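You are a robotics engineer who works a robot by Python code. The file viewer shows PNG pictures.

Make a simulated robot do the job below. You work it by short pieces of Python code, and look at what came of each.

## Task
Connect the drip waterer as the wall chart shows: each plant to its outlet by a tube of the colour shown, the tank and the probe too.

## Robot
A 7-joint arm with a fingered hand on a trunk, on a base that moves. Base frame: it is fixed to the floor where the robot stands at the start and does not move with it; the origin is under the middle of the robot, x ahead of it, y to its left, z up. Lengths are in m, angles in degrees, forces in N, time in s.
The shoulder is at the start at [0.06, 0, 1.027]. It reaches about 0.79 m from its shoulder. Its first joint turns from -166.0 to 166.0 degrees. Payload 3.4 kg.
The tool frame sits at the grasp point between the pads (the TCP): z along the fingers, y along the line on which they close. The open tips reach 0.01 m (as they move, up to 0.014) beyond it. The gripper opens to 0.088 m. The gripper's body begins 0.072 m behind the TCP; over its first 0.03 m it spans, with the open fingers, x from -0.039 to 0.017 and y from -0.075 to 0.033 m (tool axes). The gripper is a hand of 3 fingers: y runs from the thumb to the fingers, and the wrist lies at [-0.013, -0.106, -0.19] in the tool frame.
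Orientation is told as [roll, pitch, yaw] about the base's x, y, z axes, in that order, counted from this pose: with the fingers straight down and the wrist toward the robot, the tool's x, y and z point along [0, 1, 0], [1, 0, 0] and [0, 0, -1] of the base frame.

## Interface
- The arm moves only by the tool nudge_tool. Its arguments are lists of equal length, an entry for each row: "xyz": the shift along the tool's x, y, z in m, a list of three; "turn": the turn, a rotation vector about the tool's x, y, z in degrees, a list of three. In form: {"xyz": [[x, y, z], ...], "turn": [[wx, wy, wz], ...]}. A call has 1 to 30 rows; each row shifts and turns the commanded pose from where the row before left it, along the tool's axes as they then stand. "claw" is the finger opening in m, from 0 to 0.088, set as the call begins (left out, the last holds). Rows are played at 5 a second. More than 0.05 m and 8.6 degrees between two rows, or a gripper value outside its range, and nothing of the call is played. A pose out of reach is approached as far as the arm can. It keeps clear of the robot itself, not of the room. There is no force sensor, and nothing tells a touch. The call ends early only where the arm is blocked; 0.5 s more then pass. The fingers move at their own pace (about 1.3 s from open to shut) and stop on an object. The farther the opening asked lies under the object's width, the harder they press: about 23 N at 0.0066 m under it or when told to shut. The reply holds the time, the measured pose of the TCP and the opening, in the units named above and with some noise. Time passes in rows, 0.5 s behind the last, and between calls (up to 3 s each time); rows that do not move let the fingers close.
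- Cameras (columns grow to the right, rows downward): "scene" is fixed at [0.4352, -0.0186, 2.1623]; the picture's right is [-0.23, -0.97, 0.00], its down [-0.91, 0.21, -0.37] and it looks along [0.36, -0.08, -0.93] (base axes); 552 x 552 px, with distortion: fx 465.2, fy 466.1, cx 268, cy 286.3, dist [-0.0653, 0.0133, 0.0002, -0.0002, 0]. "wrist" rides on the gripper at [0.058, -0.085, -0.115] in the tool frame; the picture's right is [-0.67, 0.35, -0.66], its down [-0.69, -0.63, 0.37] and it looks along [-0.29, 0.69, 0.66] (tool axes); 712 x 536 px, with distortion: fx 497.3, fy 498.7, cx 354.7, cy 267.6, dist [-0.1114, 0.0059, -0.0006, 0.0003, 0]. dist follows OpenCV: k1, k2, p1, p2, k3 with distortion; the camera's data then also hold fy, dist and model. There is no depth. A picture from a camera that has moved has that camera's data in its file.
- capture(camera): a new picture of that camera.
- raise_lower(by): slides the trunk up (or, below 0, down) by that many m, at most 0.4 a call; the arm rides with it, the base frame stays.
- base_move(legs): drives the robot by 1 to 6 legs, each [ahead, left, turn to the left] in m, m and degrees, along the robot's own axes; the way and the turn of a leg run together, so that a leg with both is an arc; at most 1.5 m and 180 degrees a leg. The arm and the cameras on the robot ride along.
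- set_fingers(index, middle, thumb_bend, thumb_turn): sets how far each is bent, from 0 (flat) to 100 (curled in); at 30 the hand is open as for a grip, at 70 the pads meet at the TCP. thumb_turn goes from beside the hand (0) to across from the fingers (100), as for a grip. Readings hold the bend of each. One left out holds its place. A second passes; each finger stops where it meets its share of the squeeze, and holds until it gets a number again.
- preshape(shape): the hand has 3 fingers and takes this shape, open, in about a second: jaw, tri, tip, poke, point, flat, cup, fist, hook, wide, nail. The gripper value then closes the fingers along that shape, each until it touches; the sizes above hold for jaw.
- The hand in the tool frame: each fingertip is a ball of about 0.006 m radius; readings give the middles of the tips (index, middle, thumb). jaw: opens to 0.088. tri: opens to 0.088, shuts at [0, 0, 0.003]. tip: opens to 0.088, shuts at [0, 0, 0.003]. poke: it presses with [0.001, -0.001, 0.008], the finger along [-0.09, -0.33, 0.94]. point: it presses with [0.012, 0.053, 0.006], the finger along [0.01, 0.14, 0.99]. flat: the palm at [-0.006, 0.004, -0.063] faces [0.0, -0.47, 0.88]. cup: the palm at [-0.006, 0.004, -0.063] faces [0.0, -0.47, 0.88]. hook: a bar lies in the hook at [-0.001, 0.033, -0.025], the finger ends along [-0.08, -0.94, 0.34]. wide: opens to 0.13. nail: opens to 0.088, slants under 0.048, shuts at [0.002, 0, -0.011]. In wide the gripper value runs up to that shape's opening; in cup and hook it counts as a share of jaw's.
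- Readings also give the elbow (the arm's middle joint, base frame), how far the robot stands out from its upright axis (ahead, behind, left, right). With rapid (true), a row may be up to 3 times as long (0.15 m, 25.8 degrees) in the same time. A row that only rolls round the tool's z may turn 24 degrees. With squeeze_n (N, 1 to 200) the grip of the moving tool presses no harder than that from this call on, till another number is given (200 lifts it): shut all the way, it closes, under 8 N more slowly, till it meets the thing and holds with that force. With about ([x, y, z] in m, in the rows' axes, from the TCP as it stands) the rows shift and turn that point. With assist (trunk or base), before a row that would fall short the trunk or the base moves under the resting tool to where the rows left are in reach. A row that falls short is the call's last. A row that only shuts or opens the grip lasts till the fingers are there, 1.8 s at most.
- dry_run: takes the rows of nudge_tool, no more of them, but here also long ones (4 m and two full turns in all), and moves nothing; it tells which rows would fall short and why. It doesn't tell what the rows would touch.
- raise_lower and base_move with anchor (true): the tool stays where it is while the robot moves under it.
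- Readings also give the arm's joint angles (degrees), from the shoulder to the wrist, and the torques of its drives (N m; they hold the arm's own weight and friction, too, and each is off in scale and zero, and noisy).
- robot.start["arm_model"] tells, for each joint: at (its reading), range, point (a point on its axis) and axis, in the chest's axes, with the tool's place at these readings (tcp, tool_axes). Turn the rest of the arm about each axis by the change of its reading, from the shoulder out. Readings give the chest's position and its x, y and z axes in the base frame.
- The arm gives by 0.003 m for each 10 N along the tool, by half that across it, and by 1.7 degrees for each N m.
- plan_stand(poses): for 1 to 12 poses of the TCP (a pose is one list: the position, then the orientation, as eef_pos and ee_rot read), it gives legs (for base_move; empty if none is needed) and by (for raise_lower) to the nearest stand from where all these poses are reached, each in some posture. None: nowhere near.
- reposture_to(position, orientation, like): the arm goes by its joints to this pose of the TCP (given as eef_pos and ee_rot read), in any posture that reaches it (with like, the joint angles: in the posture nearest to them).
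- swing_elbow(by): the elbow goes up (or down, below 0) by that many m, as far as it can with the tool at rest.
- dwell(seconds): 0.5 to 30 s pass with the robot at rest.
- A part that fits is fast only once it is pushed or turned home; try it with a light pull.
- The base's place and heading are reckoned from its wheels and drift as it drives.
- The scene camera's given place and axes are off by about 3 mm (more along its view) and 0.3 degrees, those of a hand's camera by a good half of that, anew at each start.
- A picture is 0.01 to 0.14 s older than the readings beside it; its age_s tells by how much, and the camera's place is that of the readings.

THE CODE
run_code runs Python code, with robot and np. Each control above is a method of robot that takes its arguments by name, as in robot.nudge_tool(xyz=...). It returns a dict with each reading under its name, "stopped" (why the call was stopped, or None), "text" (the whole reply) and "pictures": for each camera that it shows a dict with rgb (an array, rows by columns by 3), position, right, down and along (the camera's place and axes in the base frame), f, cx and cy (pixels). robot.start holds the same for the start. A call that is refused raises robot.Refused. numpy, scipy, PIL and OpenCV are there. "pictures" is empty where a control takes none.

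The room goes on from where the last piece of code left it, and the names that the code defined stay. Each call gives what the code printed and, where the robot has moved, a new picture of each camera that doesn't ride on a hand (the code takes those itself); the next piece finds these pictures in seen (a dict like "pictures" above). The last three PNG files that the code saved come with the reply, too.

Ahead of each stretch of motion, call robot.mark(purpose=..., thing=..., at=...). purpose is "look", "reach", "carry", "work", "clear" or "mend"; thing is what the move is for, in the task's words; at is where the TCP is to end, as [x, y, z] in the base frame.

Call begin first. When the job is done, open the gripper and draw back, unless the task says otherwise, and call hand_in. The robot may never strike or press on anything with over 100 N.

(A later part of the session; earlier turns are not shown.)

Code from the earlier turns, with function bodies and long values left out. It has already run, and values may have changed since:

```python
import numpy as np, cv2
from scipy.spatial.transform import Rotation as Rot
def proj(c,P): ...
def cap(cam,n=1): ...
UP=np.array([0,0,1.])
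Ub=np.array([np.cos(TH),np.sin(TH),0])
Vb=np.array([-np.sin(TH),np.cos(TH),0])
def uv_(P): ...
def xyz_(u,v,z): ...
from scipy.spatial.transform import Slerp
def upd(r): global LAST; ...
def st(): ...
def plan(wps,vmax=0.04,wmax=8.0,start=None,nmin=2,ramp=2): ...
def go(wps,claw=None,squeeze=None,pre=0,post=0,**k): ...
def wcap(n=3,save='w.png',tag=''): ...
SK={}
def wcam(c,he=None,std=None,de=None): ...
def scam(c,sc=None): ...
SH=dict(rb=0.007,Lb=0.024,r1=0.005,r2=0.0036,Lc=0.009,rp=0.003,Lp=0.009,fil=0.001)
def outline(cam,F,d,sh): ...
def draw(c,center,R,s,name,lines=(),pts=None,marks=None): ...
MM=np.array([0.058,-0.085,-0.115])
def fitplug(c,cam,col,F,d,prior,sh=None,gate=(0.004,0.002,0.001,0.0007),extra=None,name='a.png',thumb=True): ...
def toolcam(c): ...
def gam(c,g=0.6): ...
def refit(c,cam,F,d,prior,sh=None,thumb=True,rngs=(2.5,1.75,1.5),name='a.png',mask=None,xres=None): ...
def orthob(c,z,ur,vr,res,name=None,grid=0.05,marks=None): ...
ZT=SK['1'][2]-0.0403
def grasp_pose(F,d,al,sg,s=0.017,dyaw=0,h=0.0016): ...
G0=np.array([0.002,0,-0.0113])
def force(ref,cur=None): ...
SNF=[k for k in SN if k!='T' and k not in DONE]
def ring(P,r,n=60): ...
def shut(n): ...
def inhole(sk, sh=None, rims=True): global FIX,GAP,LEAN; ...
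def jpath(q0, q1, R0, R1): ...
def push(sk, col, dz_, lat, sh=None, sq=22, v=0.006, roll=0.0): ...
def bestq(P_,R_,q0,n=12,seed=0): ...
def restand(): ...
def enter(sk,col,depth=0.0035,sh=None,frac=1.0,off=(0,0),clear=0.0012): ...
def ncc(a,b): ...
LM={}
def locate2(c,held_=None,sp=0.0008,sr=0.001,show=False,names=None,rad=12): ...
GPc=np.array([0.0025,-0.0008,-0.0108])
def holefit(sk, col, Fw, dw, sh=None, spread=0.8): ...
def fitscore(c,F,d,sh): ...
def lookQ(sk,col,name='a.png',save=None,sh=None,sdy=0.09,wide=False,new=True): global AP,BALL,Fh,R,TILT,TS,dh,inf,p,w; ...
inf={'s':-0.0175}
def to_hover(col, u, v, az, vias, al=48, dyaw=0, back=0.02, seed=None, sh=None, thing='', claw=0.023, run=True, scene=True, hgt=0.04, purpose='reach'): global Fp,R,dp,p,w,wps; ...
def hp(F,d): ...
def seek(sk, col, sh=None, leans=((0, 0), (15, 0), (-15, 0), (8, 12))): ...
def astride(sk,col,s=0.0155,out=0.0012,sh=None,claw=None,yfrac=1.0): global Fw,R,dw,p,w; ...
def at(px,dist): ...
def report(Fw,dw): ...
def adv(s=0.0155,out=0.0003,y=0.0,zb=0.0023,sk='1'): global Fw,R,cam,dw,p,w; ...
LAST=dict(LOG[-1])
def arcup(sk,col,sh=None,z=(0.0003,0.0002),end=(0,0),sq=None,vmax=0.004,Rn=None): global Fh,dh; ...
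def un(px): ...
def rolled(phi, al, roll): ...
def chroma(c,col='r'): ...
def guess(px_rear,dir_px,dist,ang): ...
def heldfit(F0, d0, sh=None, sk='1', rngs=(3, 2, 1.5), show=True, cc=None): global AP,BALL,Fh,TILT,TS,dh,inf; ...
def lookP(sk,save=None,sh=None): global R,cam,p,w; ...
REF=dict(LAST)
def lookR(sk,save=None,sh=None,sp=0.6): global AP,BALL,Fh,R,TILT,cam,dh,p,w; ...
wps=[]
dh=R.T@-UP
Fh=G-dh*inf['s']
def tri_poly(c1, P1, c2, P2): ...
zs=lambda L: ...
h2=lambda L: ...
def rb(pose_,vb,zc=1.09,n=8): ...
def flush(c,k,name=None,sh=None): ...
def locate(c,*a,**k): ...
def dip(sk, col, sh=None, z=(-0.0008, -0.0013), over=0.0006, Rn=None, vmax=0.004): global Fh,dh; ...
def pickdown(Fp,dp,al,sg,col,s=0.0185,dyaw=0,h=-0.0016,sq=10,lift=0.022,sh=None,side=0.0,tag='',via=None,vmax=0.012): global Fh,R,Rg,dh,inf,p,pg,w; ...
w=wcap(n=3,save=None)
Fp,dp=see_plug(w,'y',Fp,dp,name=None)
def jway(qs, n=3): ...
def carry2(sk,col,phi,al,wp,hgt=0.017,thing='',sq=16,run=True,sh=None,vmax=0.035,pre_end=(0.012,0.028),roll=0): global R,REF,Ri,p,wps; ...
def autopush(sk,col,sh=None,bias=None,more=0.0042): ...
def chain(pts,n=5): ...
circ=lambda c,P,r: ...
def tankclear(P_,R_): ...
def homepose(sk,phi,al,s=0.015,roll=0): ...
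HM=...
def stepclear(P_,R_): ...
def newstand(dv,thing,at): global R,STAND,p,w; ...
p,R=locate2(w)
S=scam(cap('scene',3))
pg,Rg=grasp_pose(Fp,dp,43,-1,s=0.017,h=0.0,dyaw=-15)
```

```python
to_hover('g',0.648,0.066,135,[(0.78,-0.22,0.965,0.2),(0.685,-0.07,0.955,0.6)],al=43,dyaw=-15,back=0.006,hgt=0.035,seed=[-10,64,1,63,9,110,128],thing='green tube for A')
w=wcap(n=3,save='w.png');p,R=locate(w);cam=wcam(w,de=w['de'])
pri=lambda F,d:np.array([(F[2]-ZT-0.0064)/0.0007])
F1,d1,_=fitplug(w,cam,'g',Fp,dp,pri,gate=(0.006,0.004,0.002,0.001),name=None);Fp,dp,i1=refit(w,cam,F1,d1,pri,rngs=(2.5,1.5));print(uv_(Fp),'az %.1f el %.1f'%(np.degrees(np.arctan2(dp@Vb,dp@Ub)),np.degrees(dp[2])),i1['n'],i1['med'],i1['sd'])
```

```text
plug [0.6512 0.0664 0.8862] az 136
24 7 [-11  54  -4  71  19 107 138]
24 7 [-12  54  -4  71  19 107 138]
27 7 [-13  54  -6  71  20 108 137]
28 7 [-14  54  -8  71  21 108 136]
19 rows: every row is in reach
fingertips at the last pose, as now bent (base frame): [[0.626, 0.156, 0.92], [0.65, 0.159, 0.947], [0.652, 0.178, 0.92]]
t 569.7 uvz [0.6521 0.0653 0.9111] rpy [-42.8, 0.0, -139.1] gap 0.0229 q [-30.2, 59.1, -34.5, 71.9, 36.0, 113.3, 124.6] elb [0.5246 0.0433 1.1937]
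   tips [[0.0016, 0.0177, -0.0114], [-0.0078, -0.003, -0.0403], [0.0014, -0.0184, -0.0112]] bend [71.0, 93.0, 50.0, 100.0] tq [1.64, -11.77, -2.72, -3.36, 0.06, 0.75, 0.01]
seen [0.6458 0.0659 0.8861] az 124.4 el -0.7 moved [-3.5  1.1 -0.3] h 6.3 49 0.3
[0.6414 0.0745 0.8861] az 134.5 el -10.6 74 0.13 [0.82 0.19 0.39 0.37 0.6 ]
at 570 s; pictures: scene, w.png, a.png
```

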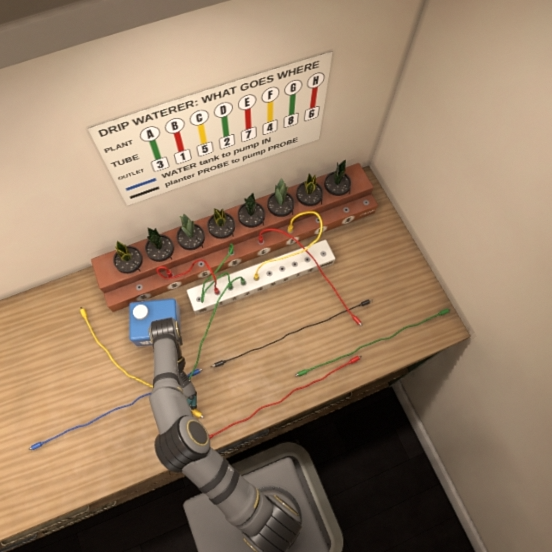

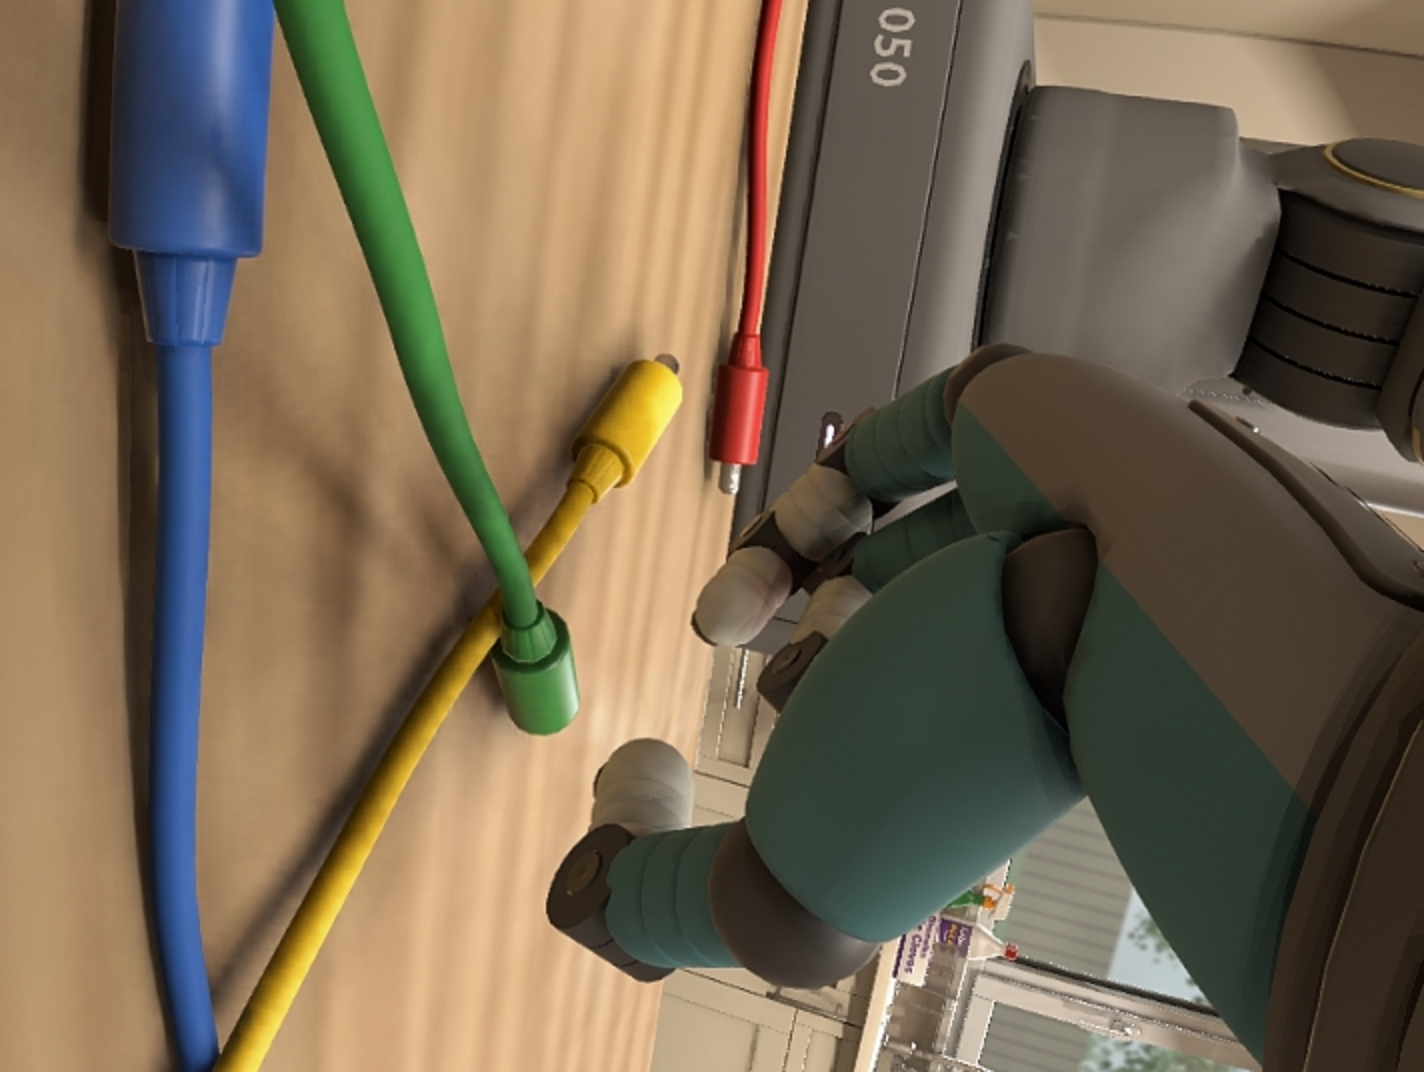

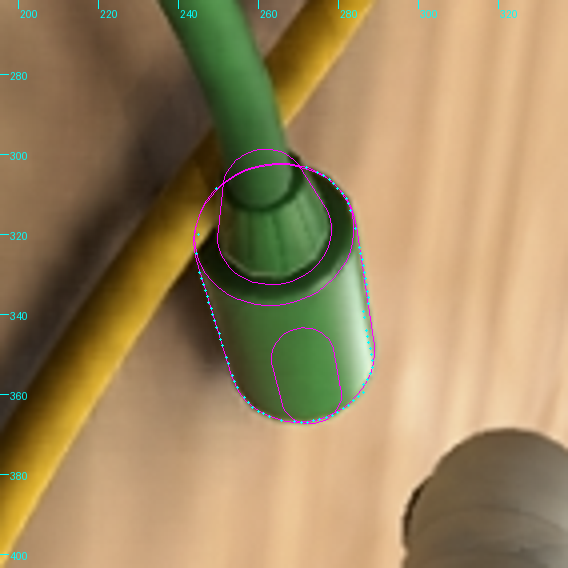

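```python
pg,Rg=grasp_pose(Fp,dp,43,-1,s=0.0165,h=0.0,dyaw=-13);d1=Rg.T@dp;n=np.array([d1[2],0,-d1[0]]);n/=np.linalg.norm(n)
e=Rg.T@(Fp-dp*0.0165-pg)-GPc;print('G0',G0,'out at h=0',e@n*1e3,'per mm h',(Rg.T@-UP)@n,'along',e@d1*1e3,tankclear(pg,Rg))
hh=(0.0-e@n)/((Rg.T@-UP)@n);print('h',hh)
pickdown(Fp,dp,43,-1,'g',s=0.0165,h=hh,dyaw=-13,tag='G1L')
```

```text
G0 [ 0.002   0.     -0.0113] out at h=0 -0.6985940249014055 per mm h 0.9819602757706045 along 0.07019062017955253 (np.float64(0.02282298174733733), np.float64(0.0763727057794264))
h 0.0007114279896436503
down force [-0.3  0.4 -1.3] closed [-0.  -0.  -0.6] gap 0.0083
t 574.2 uvz [0.6468 0.07   0.9057] rpy [-43.1, 0.4, -139.2] gap 0.0077 q [-30.7, 58.7, -33.8, 73.7, 36.3, 111.7, 124.6] elb [0.5221 0.0453 1.1969]
   tips [[0.0041, 0.0081, -0.0096], [-0.0068, -0.0029, -0.0491], [0.0016, -0.0129, -0.0121]] bend [74.0, 100.0, 50.0, 100.0] tq [1.37, -12.69, -2.65, -3.44, 0.01, 0.74, 0.02]
held al 47.3 dy -0.052 s -20.1 out 2.0 n 36 med 0.08 scores [37, 37, 37, 35, 31, 5] x idx 4.1 thumb 1.6
at 574 s; pictures: scene, a.png
```

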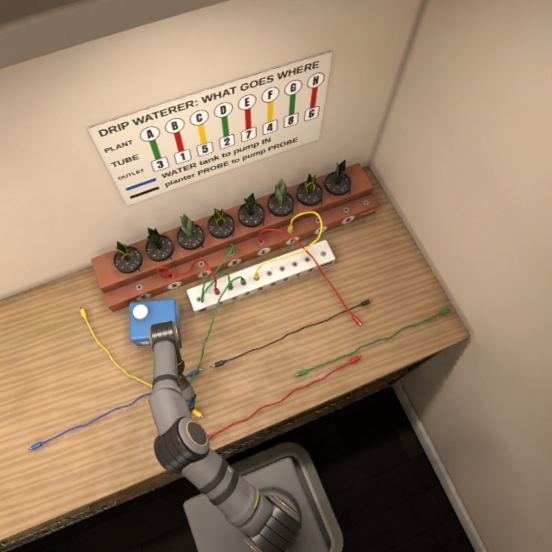

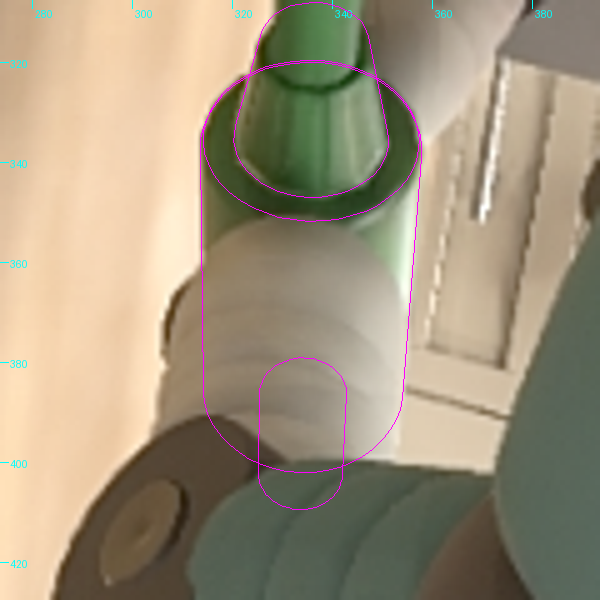

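```python
q0=np.array(LAST['joint angles']);Ri=rolled(32,47,-2);G=Fh+dh*inf['s'];pe=SK['A']+UP*(0.017-inf['s'])-Ri@G
q1=bestq(pe,Ri,np.array([-25,68,-25,50,-29,21,124.]));f=jpath(q0,q1,R,Ri)
wp=[(xyz_(*a[:3]),f(a[3])) for a in [(0.665,0.045,0.935,0.18),(0.72,0.03,0.99,0.5),(0.82,0.08,1.035,0.82),(0.94,0.11,1.03,0.98)]]
carry2('A','g',32,47,wp,thing='green tube to A',run=False,roll=-2,pre_end=(0.006,0.025))
PP=plan(wps,start=(p,R),vmax=0.035)[2];print([round(min(tankclear(pp,RR))*1e3) for pp,RR in PP]);print([round(stepclear(pp,RR)*1e3) for pp,RR in PP[-5:]]);print([round(np.linalg.norm(pp-SK['3']-UP*0.04),3) for pp,RR in PP])
```

```text
18 48 [-23  63 -19  51 -27  24 115]
25 48 [-20  62 -13  51 -36  26 119]
28 48 [-19  62 -11  51 -39  26 120]
33 48 [-27  65 -29  51 -11  23 106]
21 rows: every row is in reach
fingertips at the last pose, as now bent (base frame): [[0.987, 0.216, 0.965], [0.954, 0.201, 0.987], [0.972, 0.229, 0.966]]
0 [0.651 0.066 0.911] [-32  57 -35  75  35 110 124] 0.0 cam [0.785 0.011 0.962]
3 [0.67  0.042 0.942] [-42  45 -42  84  23  96 120] 0.0 cam [0.789 0.021 1.039]
6 [0.705 0.031 0.978] [-54  35 -48  91  10  80 118] 0.0 cam [0.786 0.047 1.108]
9 [0.753 0.043 1.013] [-63  29 -52  95  -1  62 118] 0.0 cam [0.784 0.086 1.158]
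12 [0.822 0.081 1.035] [-66  33 -53  93  -8  43 116] 0.0 cam [0.796 0.135 1.177]
15 [0.922 0.109 1.031] [-51  47 -45  74  -5  31 108] 0.0 cam [0.861 0.161 1.163]
18 [0.998 0.061 0.995] [-32  59 -35  56  -1  25  99] 0.1 cam [0.925 0.111 1.122]
20 [1.01  0.059 0.957] [-30  66 -35  51   0  23 101] 0.0 cam [0.937 0.108 1.084]
[23, 35, 58, 84, 108, 122, 119, 110, 101, 95, 91, 89, 84, 74, 64, 62, 60, 54, 44, 30, 21]
[96, 71, 44, 19, 10]
[np.float64(0.39), np.float64(0.379), np.float64(0.366), np.float64(0.356), np.float64(0.346), np.float64(0.336), np.float64(0.326), np.float64(0.317), np.float64(0.312), np.float64(0.312), np.float64(0.316), np.float64(0.321), np.float64(0.324), np.float64(0.327), np.float64(0.333), np.float64(0.339), np.float64(0.337), np.float64(0.318), np.float64(0.299), np.float64(0.296), np.float64(0.299)]
at 574 s; pictures: scene
```

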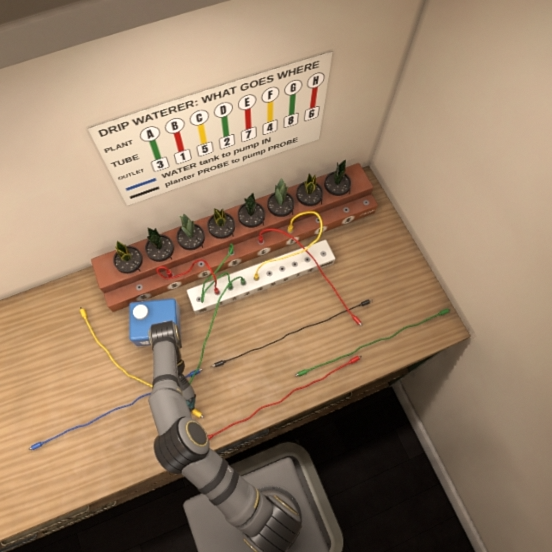

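```python
wp=[(xyz_(*a[:3]),f(a[3])) for a in [(0.665,0.05,0.937,0.18),(0.72,0.055,0.995,0.5),(0.82,0.10,1.04,0.82),(0.95,0.115,1.03,0.98)]]
carry2('A','g',32,47,wp,thing='green tube to A',roll=-2,pre_end=(0.006,0.022),sq=13,vmax=0.04)
```

```text
20 rows: every row is in reach
fingertips at the last pose, as now bent (base frame): [[0.987, 0.216, 0.965], [0.954, 0.201, 0.987], [0.972, 0.229, 0.966]]
t 578.9 uvz [1.0096 0.0548 0.9539] rpy [42.7, 2.0, -48.4] gap 0.0058 q [-29.2, 65.9, -34.4, 51.1, -1.0, 22.9, 100.6] elb [0.5363 0.0448 1.1636]
   tips [[0.0032, 0.0074, -0.0096], [-0.0069, -0.0017, -0.0501], [0.0029, -0.0122, -0.0114]] bend [74.0, 100.0, 50.0, 100.0] tq [1.09, -13.85, -3.13, -4.48, -0.14, -0.52, 0.02]
held al 49.0 dy -0.038 s -20.8 out 3.9 n 41 med 0.13 scores [38, 38, 38, 37, 37, 37, 37, 37, 1] x idx 3.2 thumb 2.9
   sd [0.5 0.5 0.4] tip-sock [1.9 2.5 5.5] ball [2.  2.3 8.3] tilt [-0.9  4.6] axis at pinch [ 2.4  0.2 35.2] t 578.9
at 579 s; pictures: scene, w.png, a.png
```

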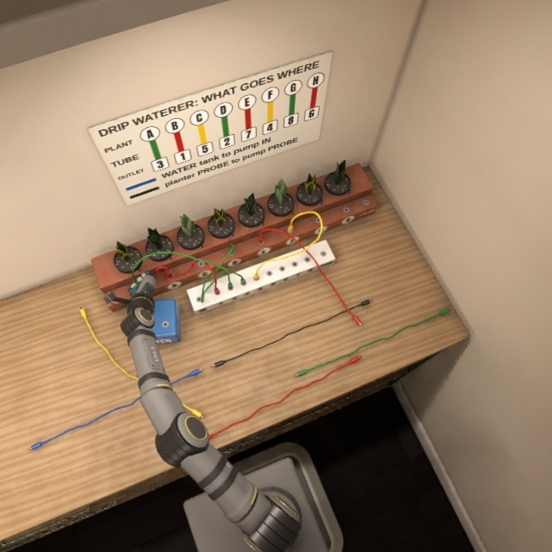

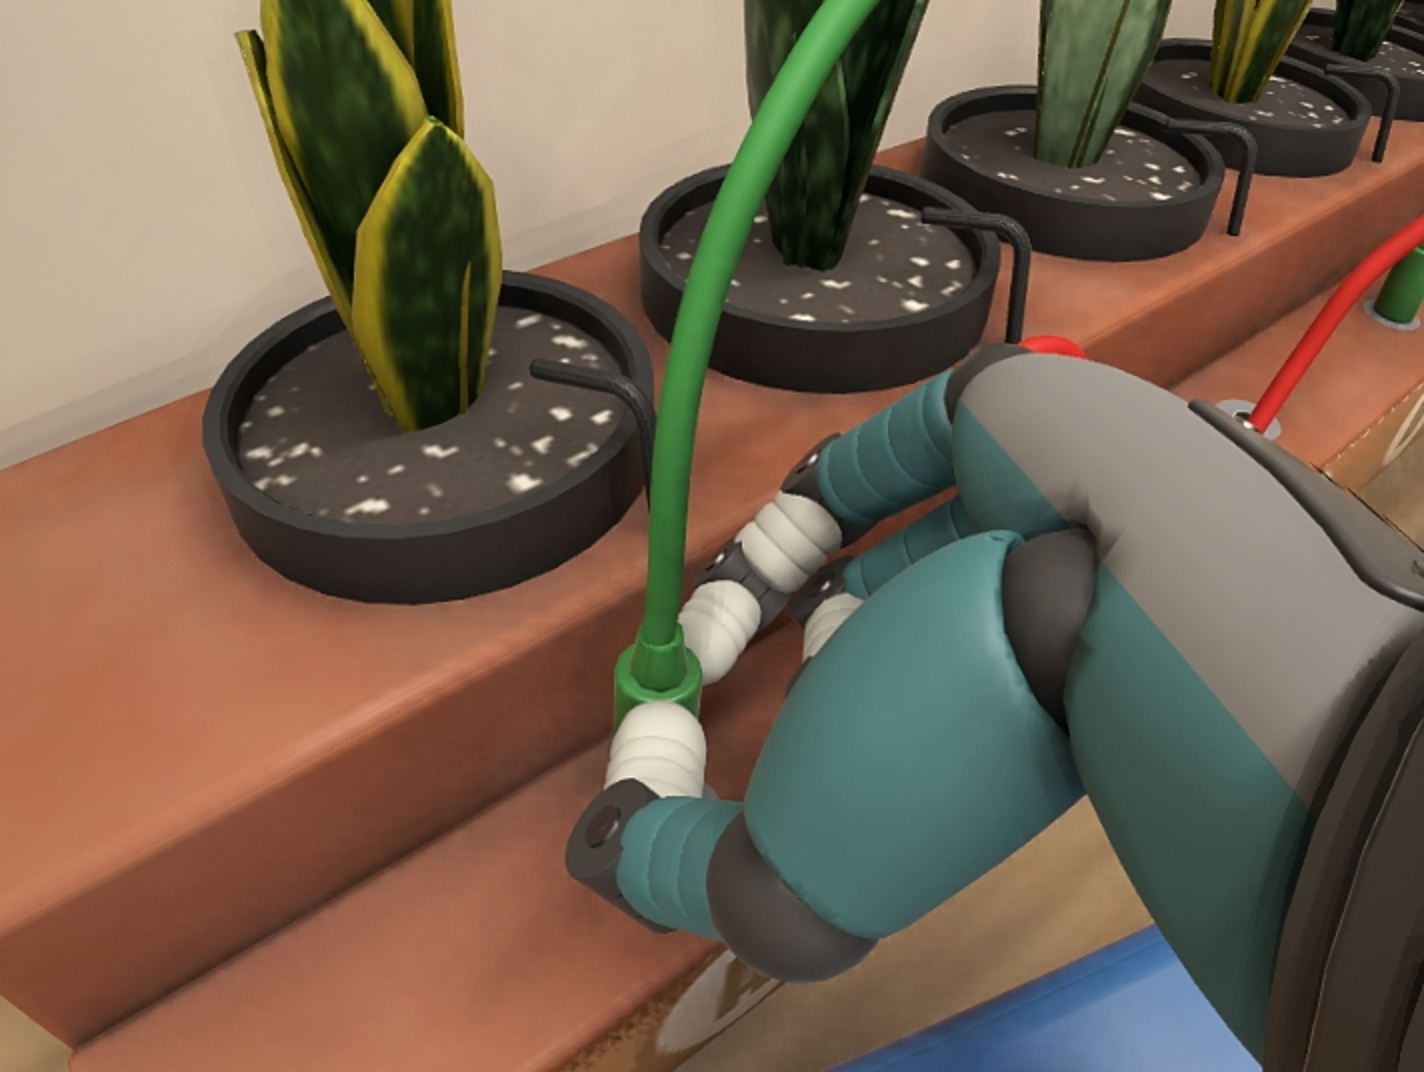

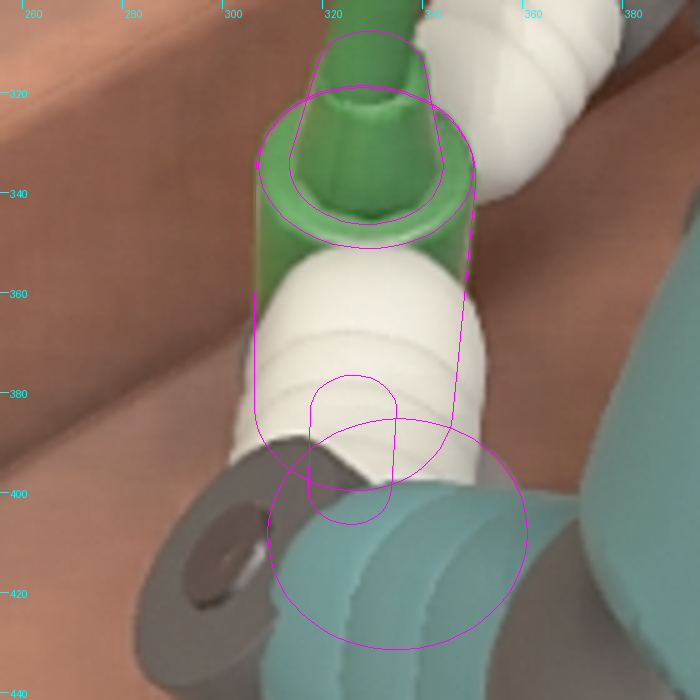

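```python
import inspect
lookQ('A','g',wide=True)
robot.mark(purpose='work',thing='green tube plug into socket A',at=list(map(float,SK['A']+UP*0.018)))
enter('A','g',depth=0.0065,clear=0.0015);st()
```

```text
held al 48.9 dy -0.041 s -20.8 out 3.9 n 40 med 0.13 scores [37, 37, 36, 36, 35, 35, 35, 35, 34] x idx 3.2 thumb 2.9
   sd [0.5 0.5 0.4] tip-sock [1.8 2.6 5.5] ball [1.9 2.3 8.3] tilt [-1.1  4.6] axis at pinch [ 2.4  0.2 35.2] t 578.9
force [-2.1 -0.6 -2.9]
held al 38.9 dy -0.048 s -17.2 out 8.0 n 50 med 0.22 scores [46, 46, 45, 44, 44, 0] x idx 3.2 thumb 3.5
   sd [0.6 0.5 0.4] tip-sock [-0.7 -0.7 -2.9] ball [-0.2 -0.5 -0.1] tilt [-8.4 -4.7] axis at pinch [ 3.2  1.5 23. ] t 580.6
   in hole: gap 5.8 lean [8.2 4.3] fix [-3.7 -1.9] {'n': 46, 'med': 0.25, 'dl': np.float64(0.05)}
t 580.6 uvz [1.0064 0.0537 0.9448] rpy [41.6, -2.4, -48.6] gap 0.0046 q [-33.2, 68.3, -40.1, 53.2, -2.9, 21.1, 104.6] elb [0.5321 0.0564 1.1596]
   tips [[0.0032, 0.0074, -0.0096], [-0.0069, -0.0017, -0.0501], [0.0035, -0.0122, -0.011]] bend [74.0, 100.0, 50.0, 100.0] tq [1.14, -11.9, -2.47, -2.38, -0.11, 0.11, -0.12]
at 581 s; pictures: scene, a.png
```

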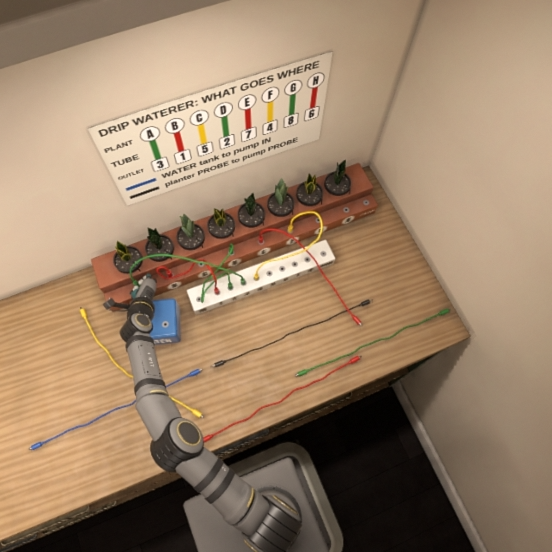

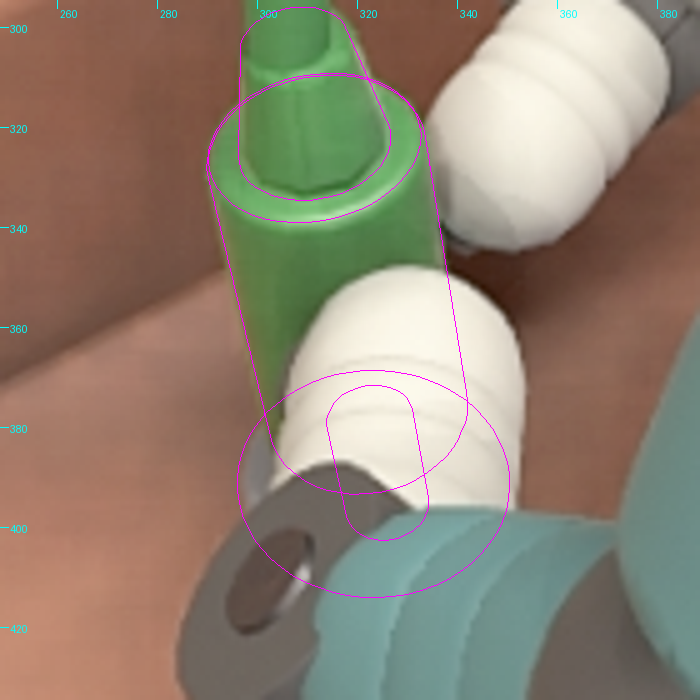

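```python
w=wcap(n=2,tag='A after',save='w.png');print(w['tips'])
lookQ('A','g',wide=True,new=False); inhole('A')
```

```text
[[ 0.0032  0.0074 -0.0096]
 [-0.0069 -0.0017 -0.0501]
 [ 0.0035 -0.0122 -0.011 ]]
held al 38.8 dy -0.047 s -17.2 out 8.0 n 45 med 0.20 scores [45, 45, 44, 44, 44, 43, 41, 41, 32] x idx 3.2 thumb 3.5
   sd [0.6 0.5 0.4] tip-sock [-0.7 -0.7 -2.8] ball [-0.3 -0.5 -0.1] tilt [-8.5 -4.8] axis at pinch [ 3.1  1.5 22.9] t 580.6
   in hole: gap 5.9 lean [8.1 4.3] fix [-3.7 -2. ] {'n': 50, 'med': 0.27, 'dl': np.float64(0.04)}
at 581 s; pictures: w.png, a.png
```

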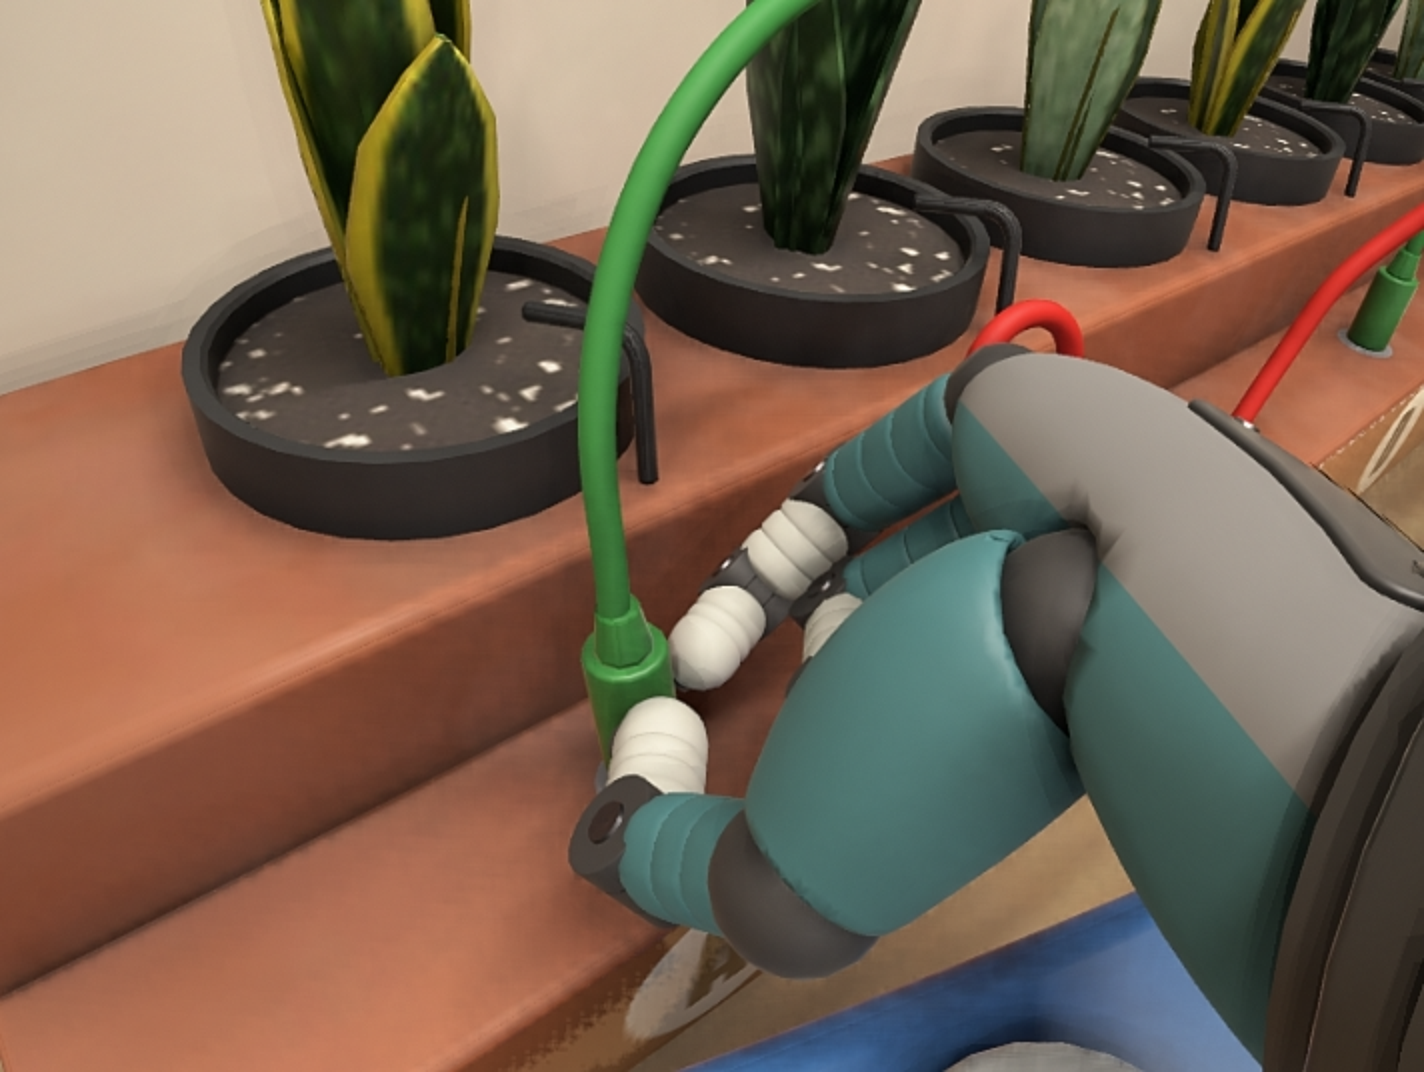

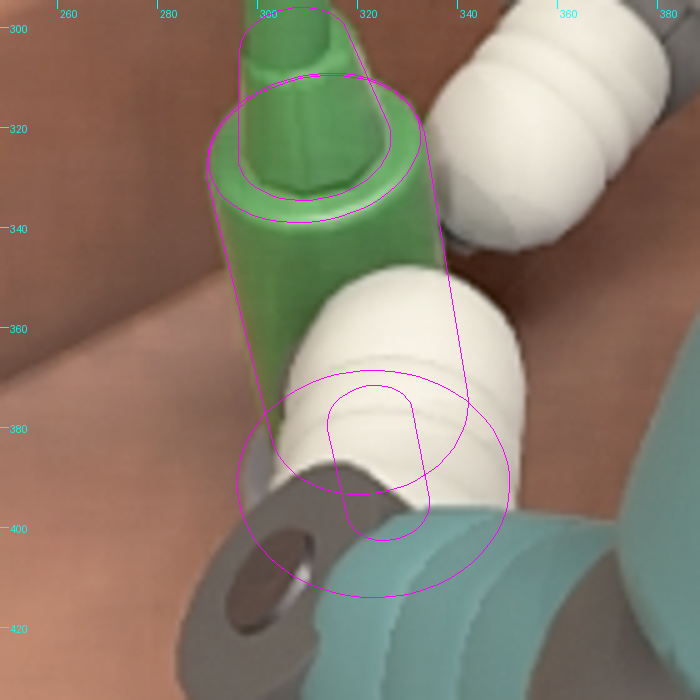

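```python
print(GPc, HM.shape if hasattr(HM,'shape') else type(HM))
Fw=p+R@Fh;dw=R@dh
d1=dh;n=np.array([d1[2],0,-d1[0]]);n/=np.linalg.norm(n)
mv=R.T@(Fw-dw*0.0165-p)-n*0.001-GPc
print('mv',mv*1e3,uv_(R@mv)*1e3)
print(stepclear(p,R),stepclear(p+R@mv,R),tankclear(p+R@mv,R))
```

```text
[ 0.0025 -0.0008 -0.0108] (153, 4)
mv [ 4.7212 -1.2294  6.4004] [ 5.9822  5.1006 -1.7218]
0.009437224368705602 0.003221263459925943 (np.float64(0.012236900063823575), np.float64(0.011980342365250307))
at 581 s; pictures: none, as the robot has not moved
```

```python
robot.mark(purpose='mend',thing='green tube plug in socket A (pinch it anew)',at=list(map(float,p+R@mv)))
mvv=mv.copy()
upd(robot.nudge_tool(xyz=[list(mvv*0.35),list(mvv*0.65)],turn=[[0,0,0]]*2,claw=0.017))
shut(9);st()
mid=GPc.copy();Fh=Fh-mvv
lookQ('A','g',wide=True,save='w.png');inhole('A')
```

```text
t 583.2 uvz [1.0115 0.0602 0.9411] rpy [41.4, -2.4, -48.4] gap 0.0078 q [-32.0, 70.6, -39.8, 48.7, -2.7, 23.1, 104.9] elb [0.5342 0.0577 1.1481]
   tips [[0.0029, 0.009, -0.01], [-0.0074, -0.0028, -0.0466], [0.0021, -0.0116, -0.0112]] bend [74.0, 98.0, 50.0, 100.0] tq [0.66, -14.54, -2.82, -3.86, -0.11, -0.38, -0.06]
held al 31.0 dy -0.035 s -12.7 out 3.5 n 64 med 0.14 scores [62, 60, 59, 59, 58, 57, 57, 56, 0] x idx 2.9 thumb 2.1
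   sd [0.5 0.5 0.4] tip-sock [-0.6 -0.2 -1.2] ball [0.1 0.3 1.5] tilt [-14.9  -9.5] axis at pinch [ 4.9  3.4 19.5] t 583.2
   in hole: gap 6.8 lean [14.5  9.2] fix [-5.7 -3.6] {'n': 67, 'med': 0.22, 'dl': np.float64(0.05)}
at 583 s; pictures: scene, w.png, a.png
```

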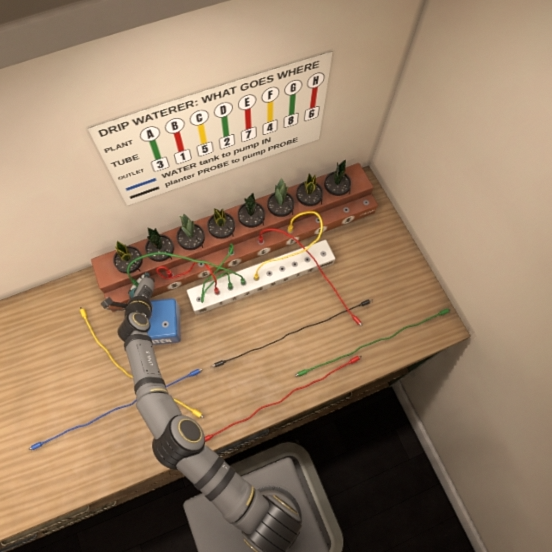

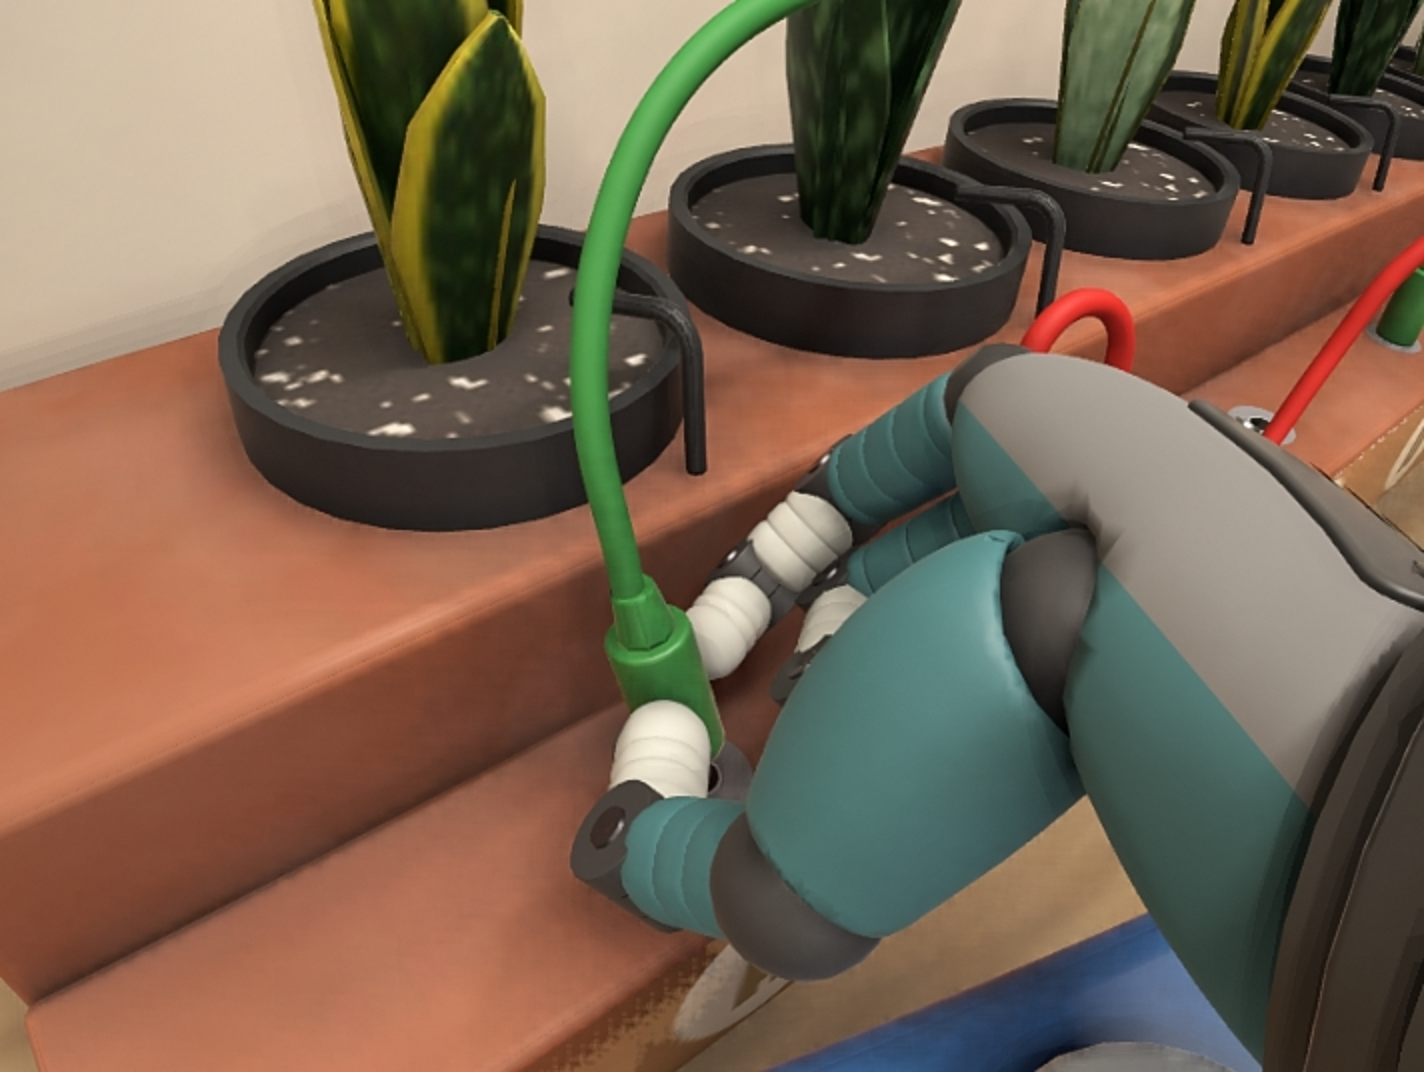

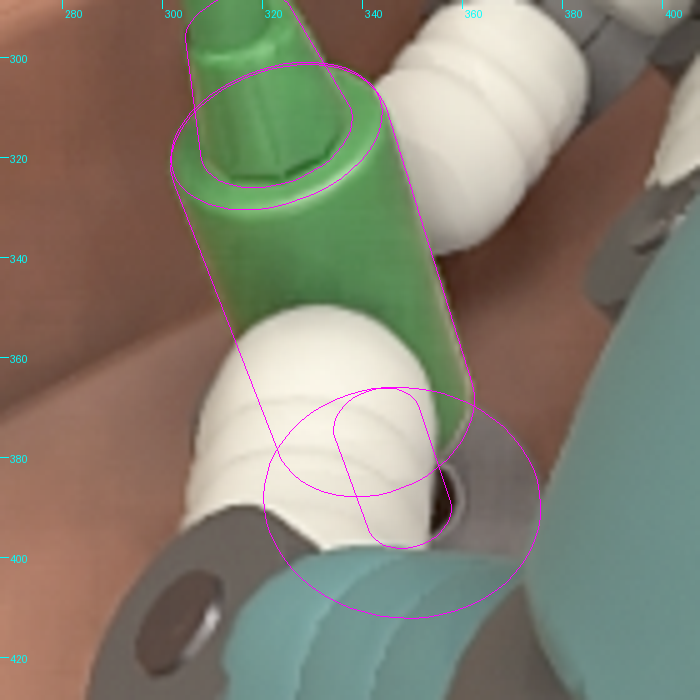

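```python
w=wcap(n=6,tag='A zoom',save=None);lookQ('A','g',wide=True,new=False,name=None)
cam=wcam(w,de=w['de']);tc=toolcam(w)
draw(gam(w,0.55),proj(cam,SK['A']),28,12,'a.png',[])
draw(gam(w,0.55),proj(cam,SK['A']),28,12,'b.png',list(outline(tc,Fh,dh,SH))+[proj(cam,ring(SK['A'],0.009)),proj(cam,ring(SK['A'],0.0033))])
```

```text
held al 31.0 dy -0.033 s -12.7 out 3.5 n 66 med 0.14 scores [61, 59, 58, 58, 57, 56, 56, 55, 53] x idx 2.9 thumb 2.1
   sd [0.5 0.5 0.4] tip-sock [-0.5 -0.2 -1.2] ball [0.2 0.3 1.4] tilt [-14.8  -9.5] axis at pinch [ 5.   3.4 19.5] t 583.2
at 583 s; pictures: a.png, b.png
```

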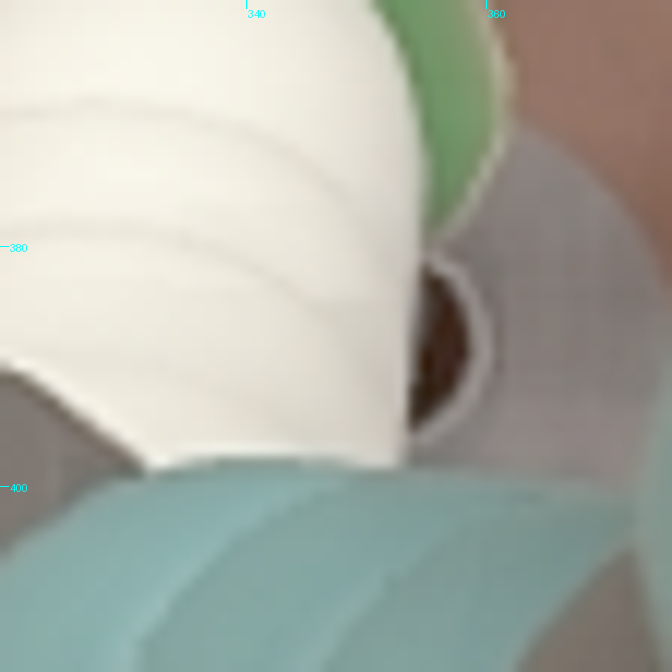

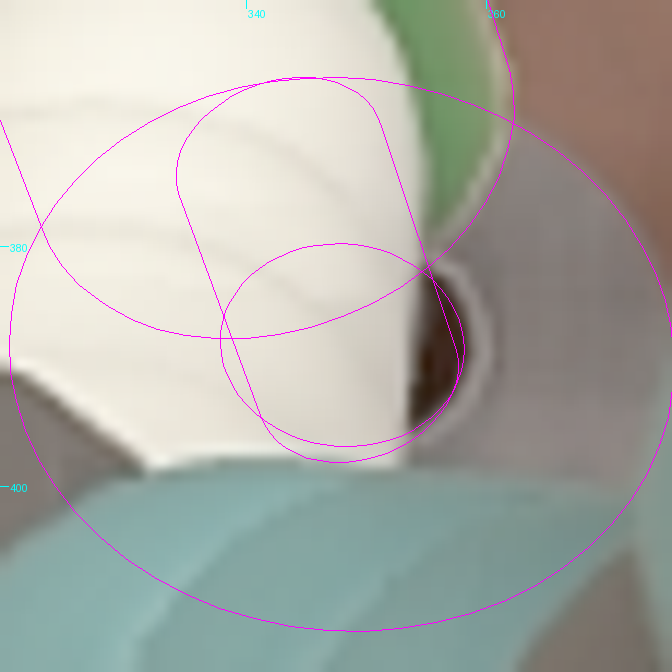

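```python
robot.mark(purpose='work',thing='green tube plug into socket A',at=list(map(float,SK['A']+UP*0.014)))
def dip2(sk,col,sh=None,z=(-0.0006,-0.002),over=0.0005,vmax=0.004,sq=None,Rn=None):
    # the ball is in the mouth already: upright on an arc about it, sinking on the way
    global dh,Fh
    sh=sh or SH;G=Fh+dh*inf['s'];lev=sh['Lp']-sh['rp']-inf['s'];a=-(R@dh);H=SK[sk];Rn=R if Rn is None else Rn;sl=Slerp([0,1],Rot.from_matrix([R,Rn]))
    hz=a-UP*a[2];hz/=max(np.linalg.norm(hz),1e-6);wps=[]
    for t in (0.15,0.5,0.8,1.0):
        b=a*(1-t)+UP*t;b/=np.linalg.norm(b);Rt=sl(t).as_matrix();wps.append((H+UP*(z[0]+(z[1]-z[0])*t)+b*lev-hz*over*t-Rt@G,Rt))
    go(wps,start=(p,R),vmax=vmax,squeeze=sq);print('force',force(REF))
    dh=Rn.T@-UP;Fh=G-dh*inf['s'];lookQ(sk,col,sh=sh,wide=True);inhole(sk,sh)
dip2('A','g');st()
```

```text
force [-3.8 -0.  -0.8]
held al 41.6 dy -0.000 s -12.4 out 3.7 n 61 med 0.19 scores [62, 61, 61, 61, 60, 60, 59, 59, -2] x idx 2.9 thumb 3.0
   sd [0.4 0.3 0.4] tip-sock [-0.4 -0.3 -2.4] ball [-0.2 -0.1  0.4] tilt [-4.6 -5.6] axis at pinch [ 1.3  1.8 18.8] t 584.3
   in hole: gap 6.2 lean [4.6 5.4] fix [-1.8 -2. ] {'n': 63, 'med': 0.2, 'dl': np.float64(-0.0)}
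t 584.3 uvz [1.0075 0.0575 0.9388] rpy [41.4, -2.4, -48.4] gap 0.0077 q [-32.9, 69.7, -40.2, 51.5, -2.8, 21.6, 105.1] elb [0.5321 0.0607 1.1528]
   tips [[0.0029, 0.009, -0.01], [-0.0068, -0.0026, -0.0484], [0.003, -0.0129, -0.0119]] bend [74.0, 100.0, 50.0, 100.0] tq [0.32, -13.06, -2.84, -2.98, -0.08, -0.06, -0.07]
at 584 s; pictures: scene, a.png
```

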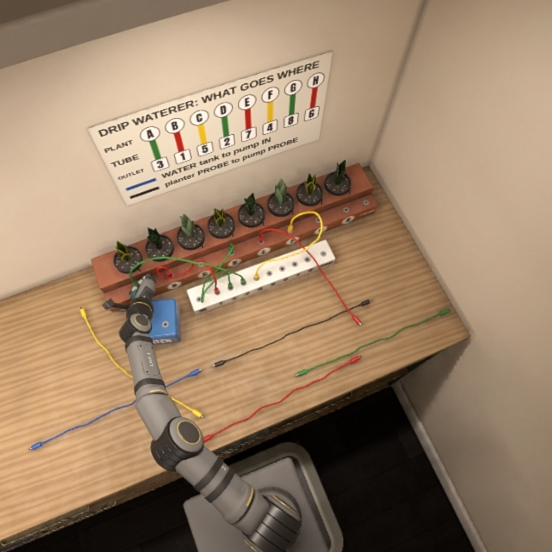

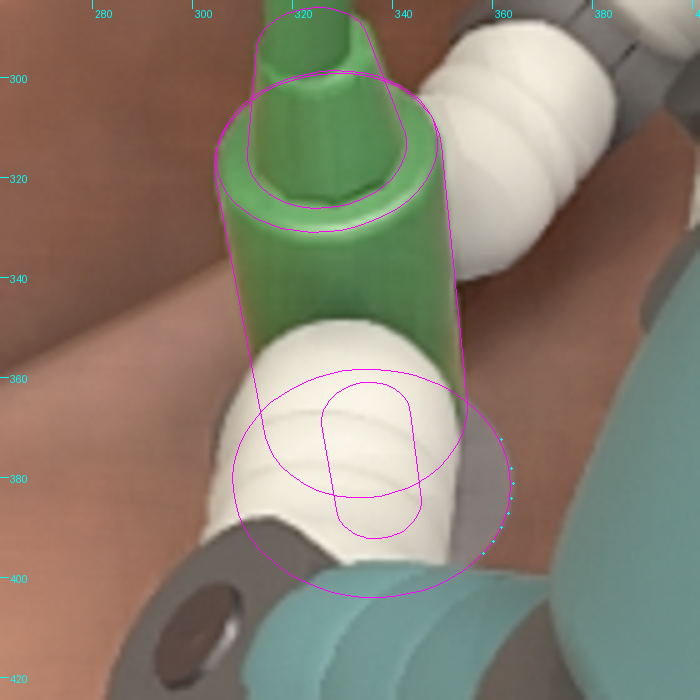

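```python
push('A','g',GAP+0.0035,FIX*1.1,sq=20);st()
```

```text
force [-1.2  0.  -6.5]
held al 44.3 dy -0.017 s -8.9 out 6.9 n 67 med 0.14 scores [65, 63, 63, 62, 60, -8] x idx 3.6 thumb 3.0
   sd [0.6 0.5 0.4] tip-sock [-0.1 -0.6 -5.5] ball [ 0.  -0.5 -2.7] tilt [-2.9 -3.4] axis at pinch [ 0.8  0.4 12.4] t 585.9
   in hole: gap 3.6 lean [2.9 3.3] fix [-0.8 -0.9] {'n': 67, 'med': 0.15, 'dl': np.float64(-0.05)}
t 585.9 uvz [1.0042 0.0548 0.9327] rpy [41.6, -2.4, -48.5] gap 0.0066 q [-33.6, 69.8, -40.8, 53.5, -2.7, 19.9, 105.7] elb [0.5322 0.0595 1.152 ]
   tips [[0.0036, 0.0083, -0.01], [-0.0069, -0.0017, -0.0484], [0.003, -0.0129, -0.0119]] bend [74.0, 100.0, 50.0, 100.0] tq [0.77, -9.58, -1.58, -1.67, 0.0, 0.34, -0.22]
at 586 s; pictures: scene, a.png
```

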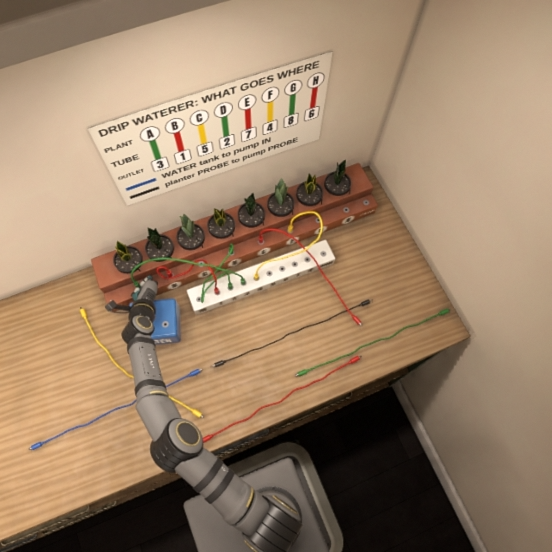

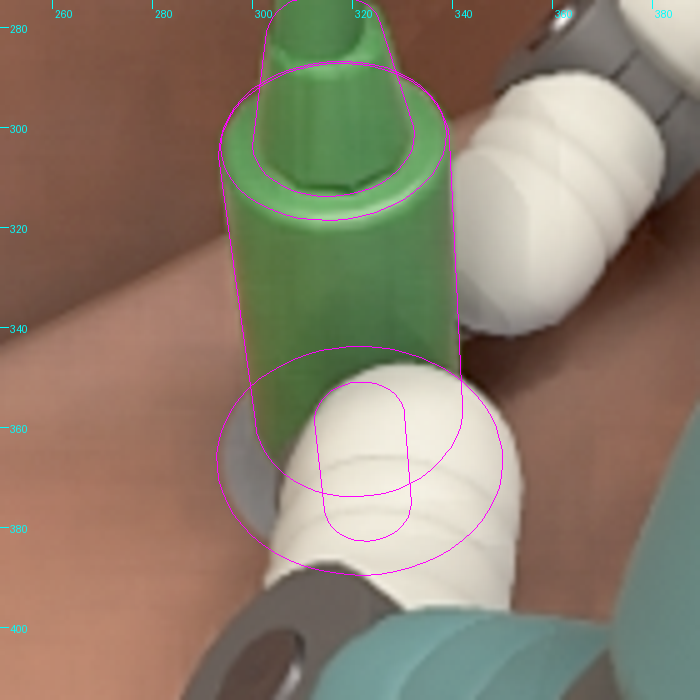

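```python
Fw=p+R@Fh;dw=R@dh
d1=dh;n=np.array([d1[2],0,-d1[0]]);n/=np.linalg.norm(n)
mv=R.T@(Fw-dw*0.0165-p)-n*0.0010-GPc
print(uv_(R@mv)*1e3,stepclear(p+R@mv,R))
robot.mark(purpose='mend',thing='green tube plug in socket A (pinch it anew)',at=list(map(float,p+R@mv)))
go([(p+UP*0.001,R),(p+R@mv,R)],start=(p,R),vmax=0.004,claw=0.017,pre=1);st()
w=wcap(n=2,tag='A astride',save=None);p,R=locate2(w);Fw,dw=holefit('A','g',Fw,dw)
```

```text
[5.3332 4.6634 7.7495] 0.004466502797786421
t 588.4 uvz [1.0108 0.0584 0.9363] rpy [41.4, -2.4, -48.5] gap 0.0179 q [-32.3, 70.8, -40.1, 49.4, -2.5, 22.5, 105.2] elb [0.5355 0.0591 1.1484]
   tips [[0.0019, 0.0147, -0.0105], [-0.0068, -0.0027, -0.041], [0.0027, -0.0151, -0.012]] bend [72.0, 94.0, 50.0, 100.0] tq [0.68, -14.33, -3.69, -4.13, -0.16, -0.28, 0.03]
al 44.9 dy 0.00 s -13.3 out -0.1 y 0.4 gap 3.6 lean [1.8 4.1] 71 0.2
at 588 s; pictures: scene, a.png
```

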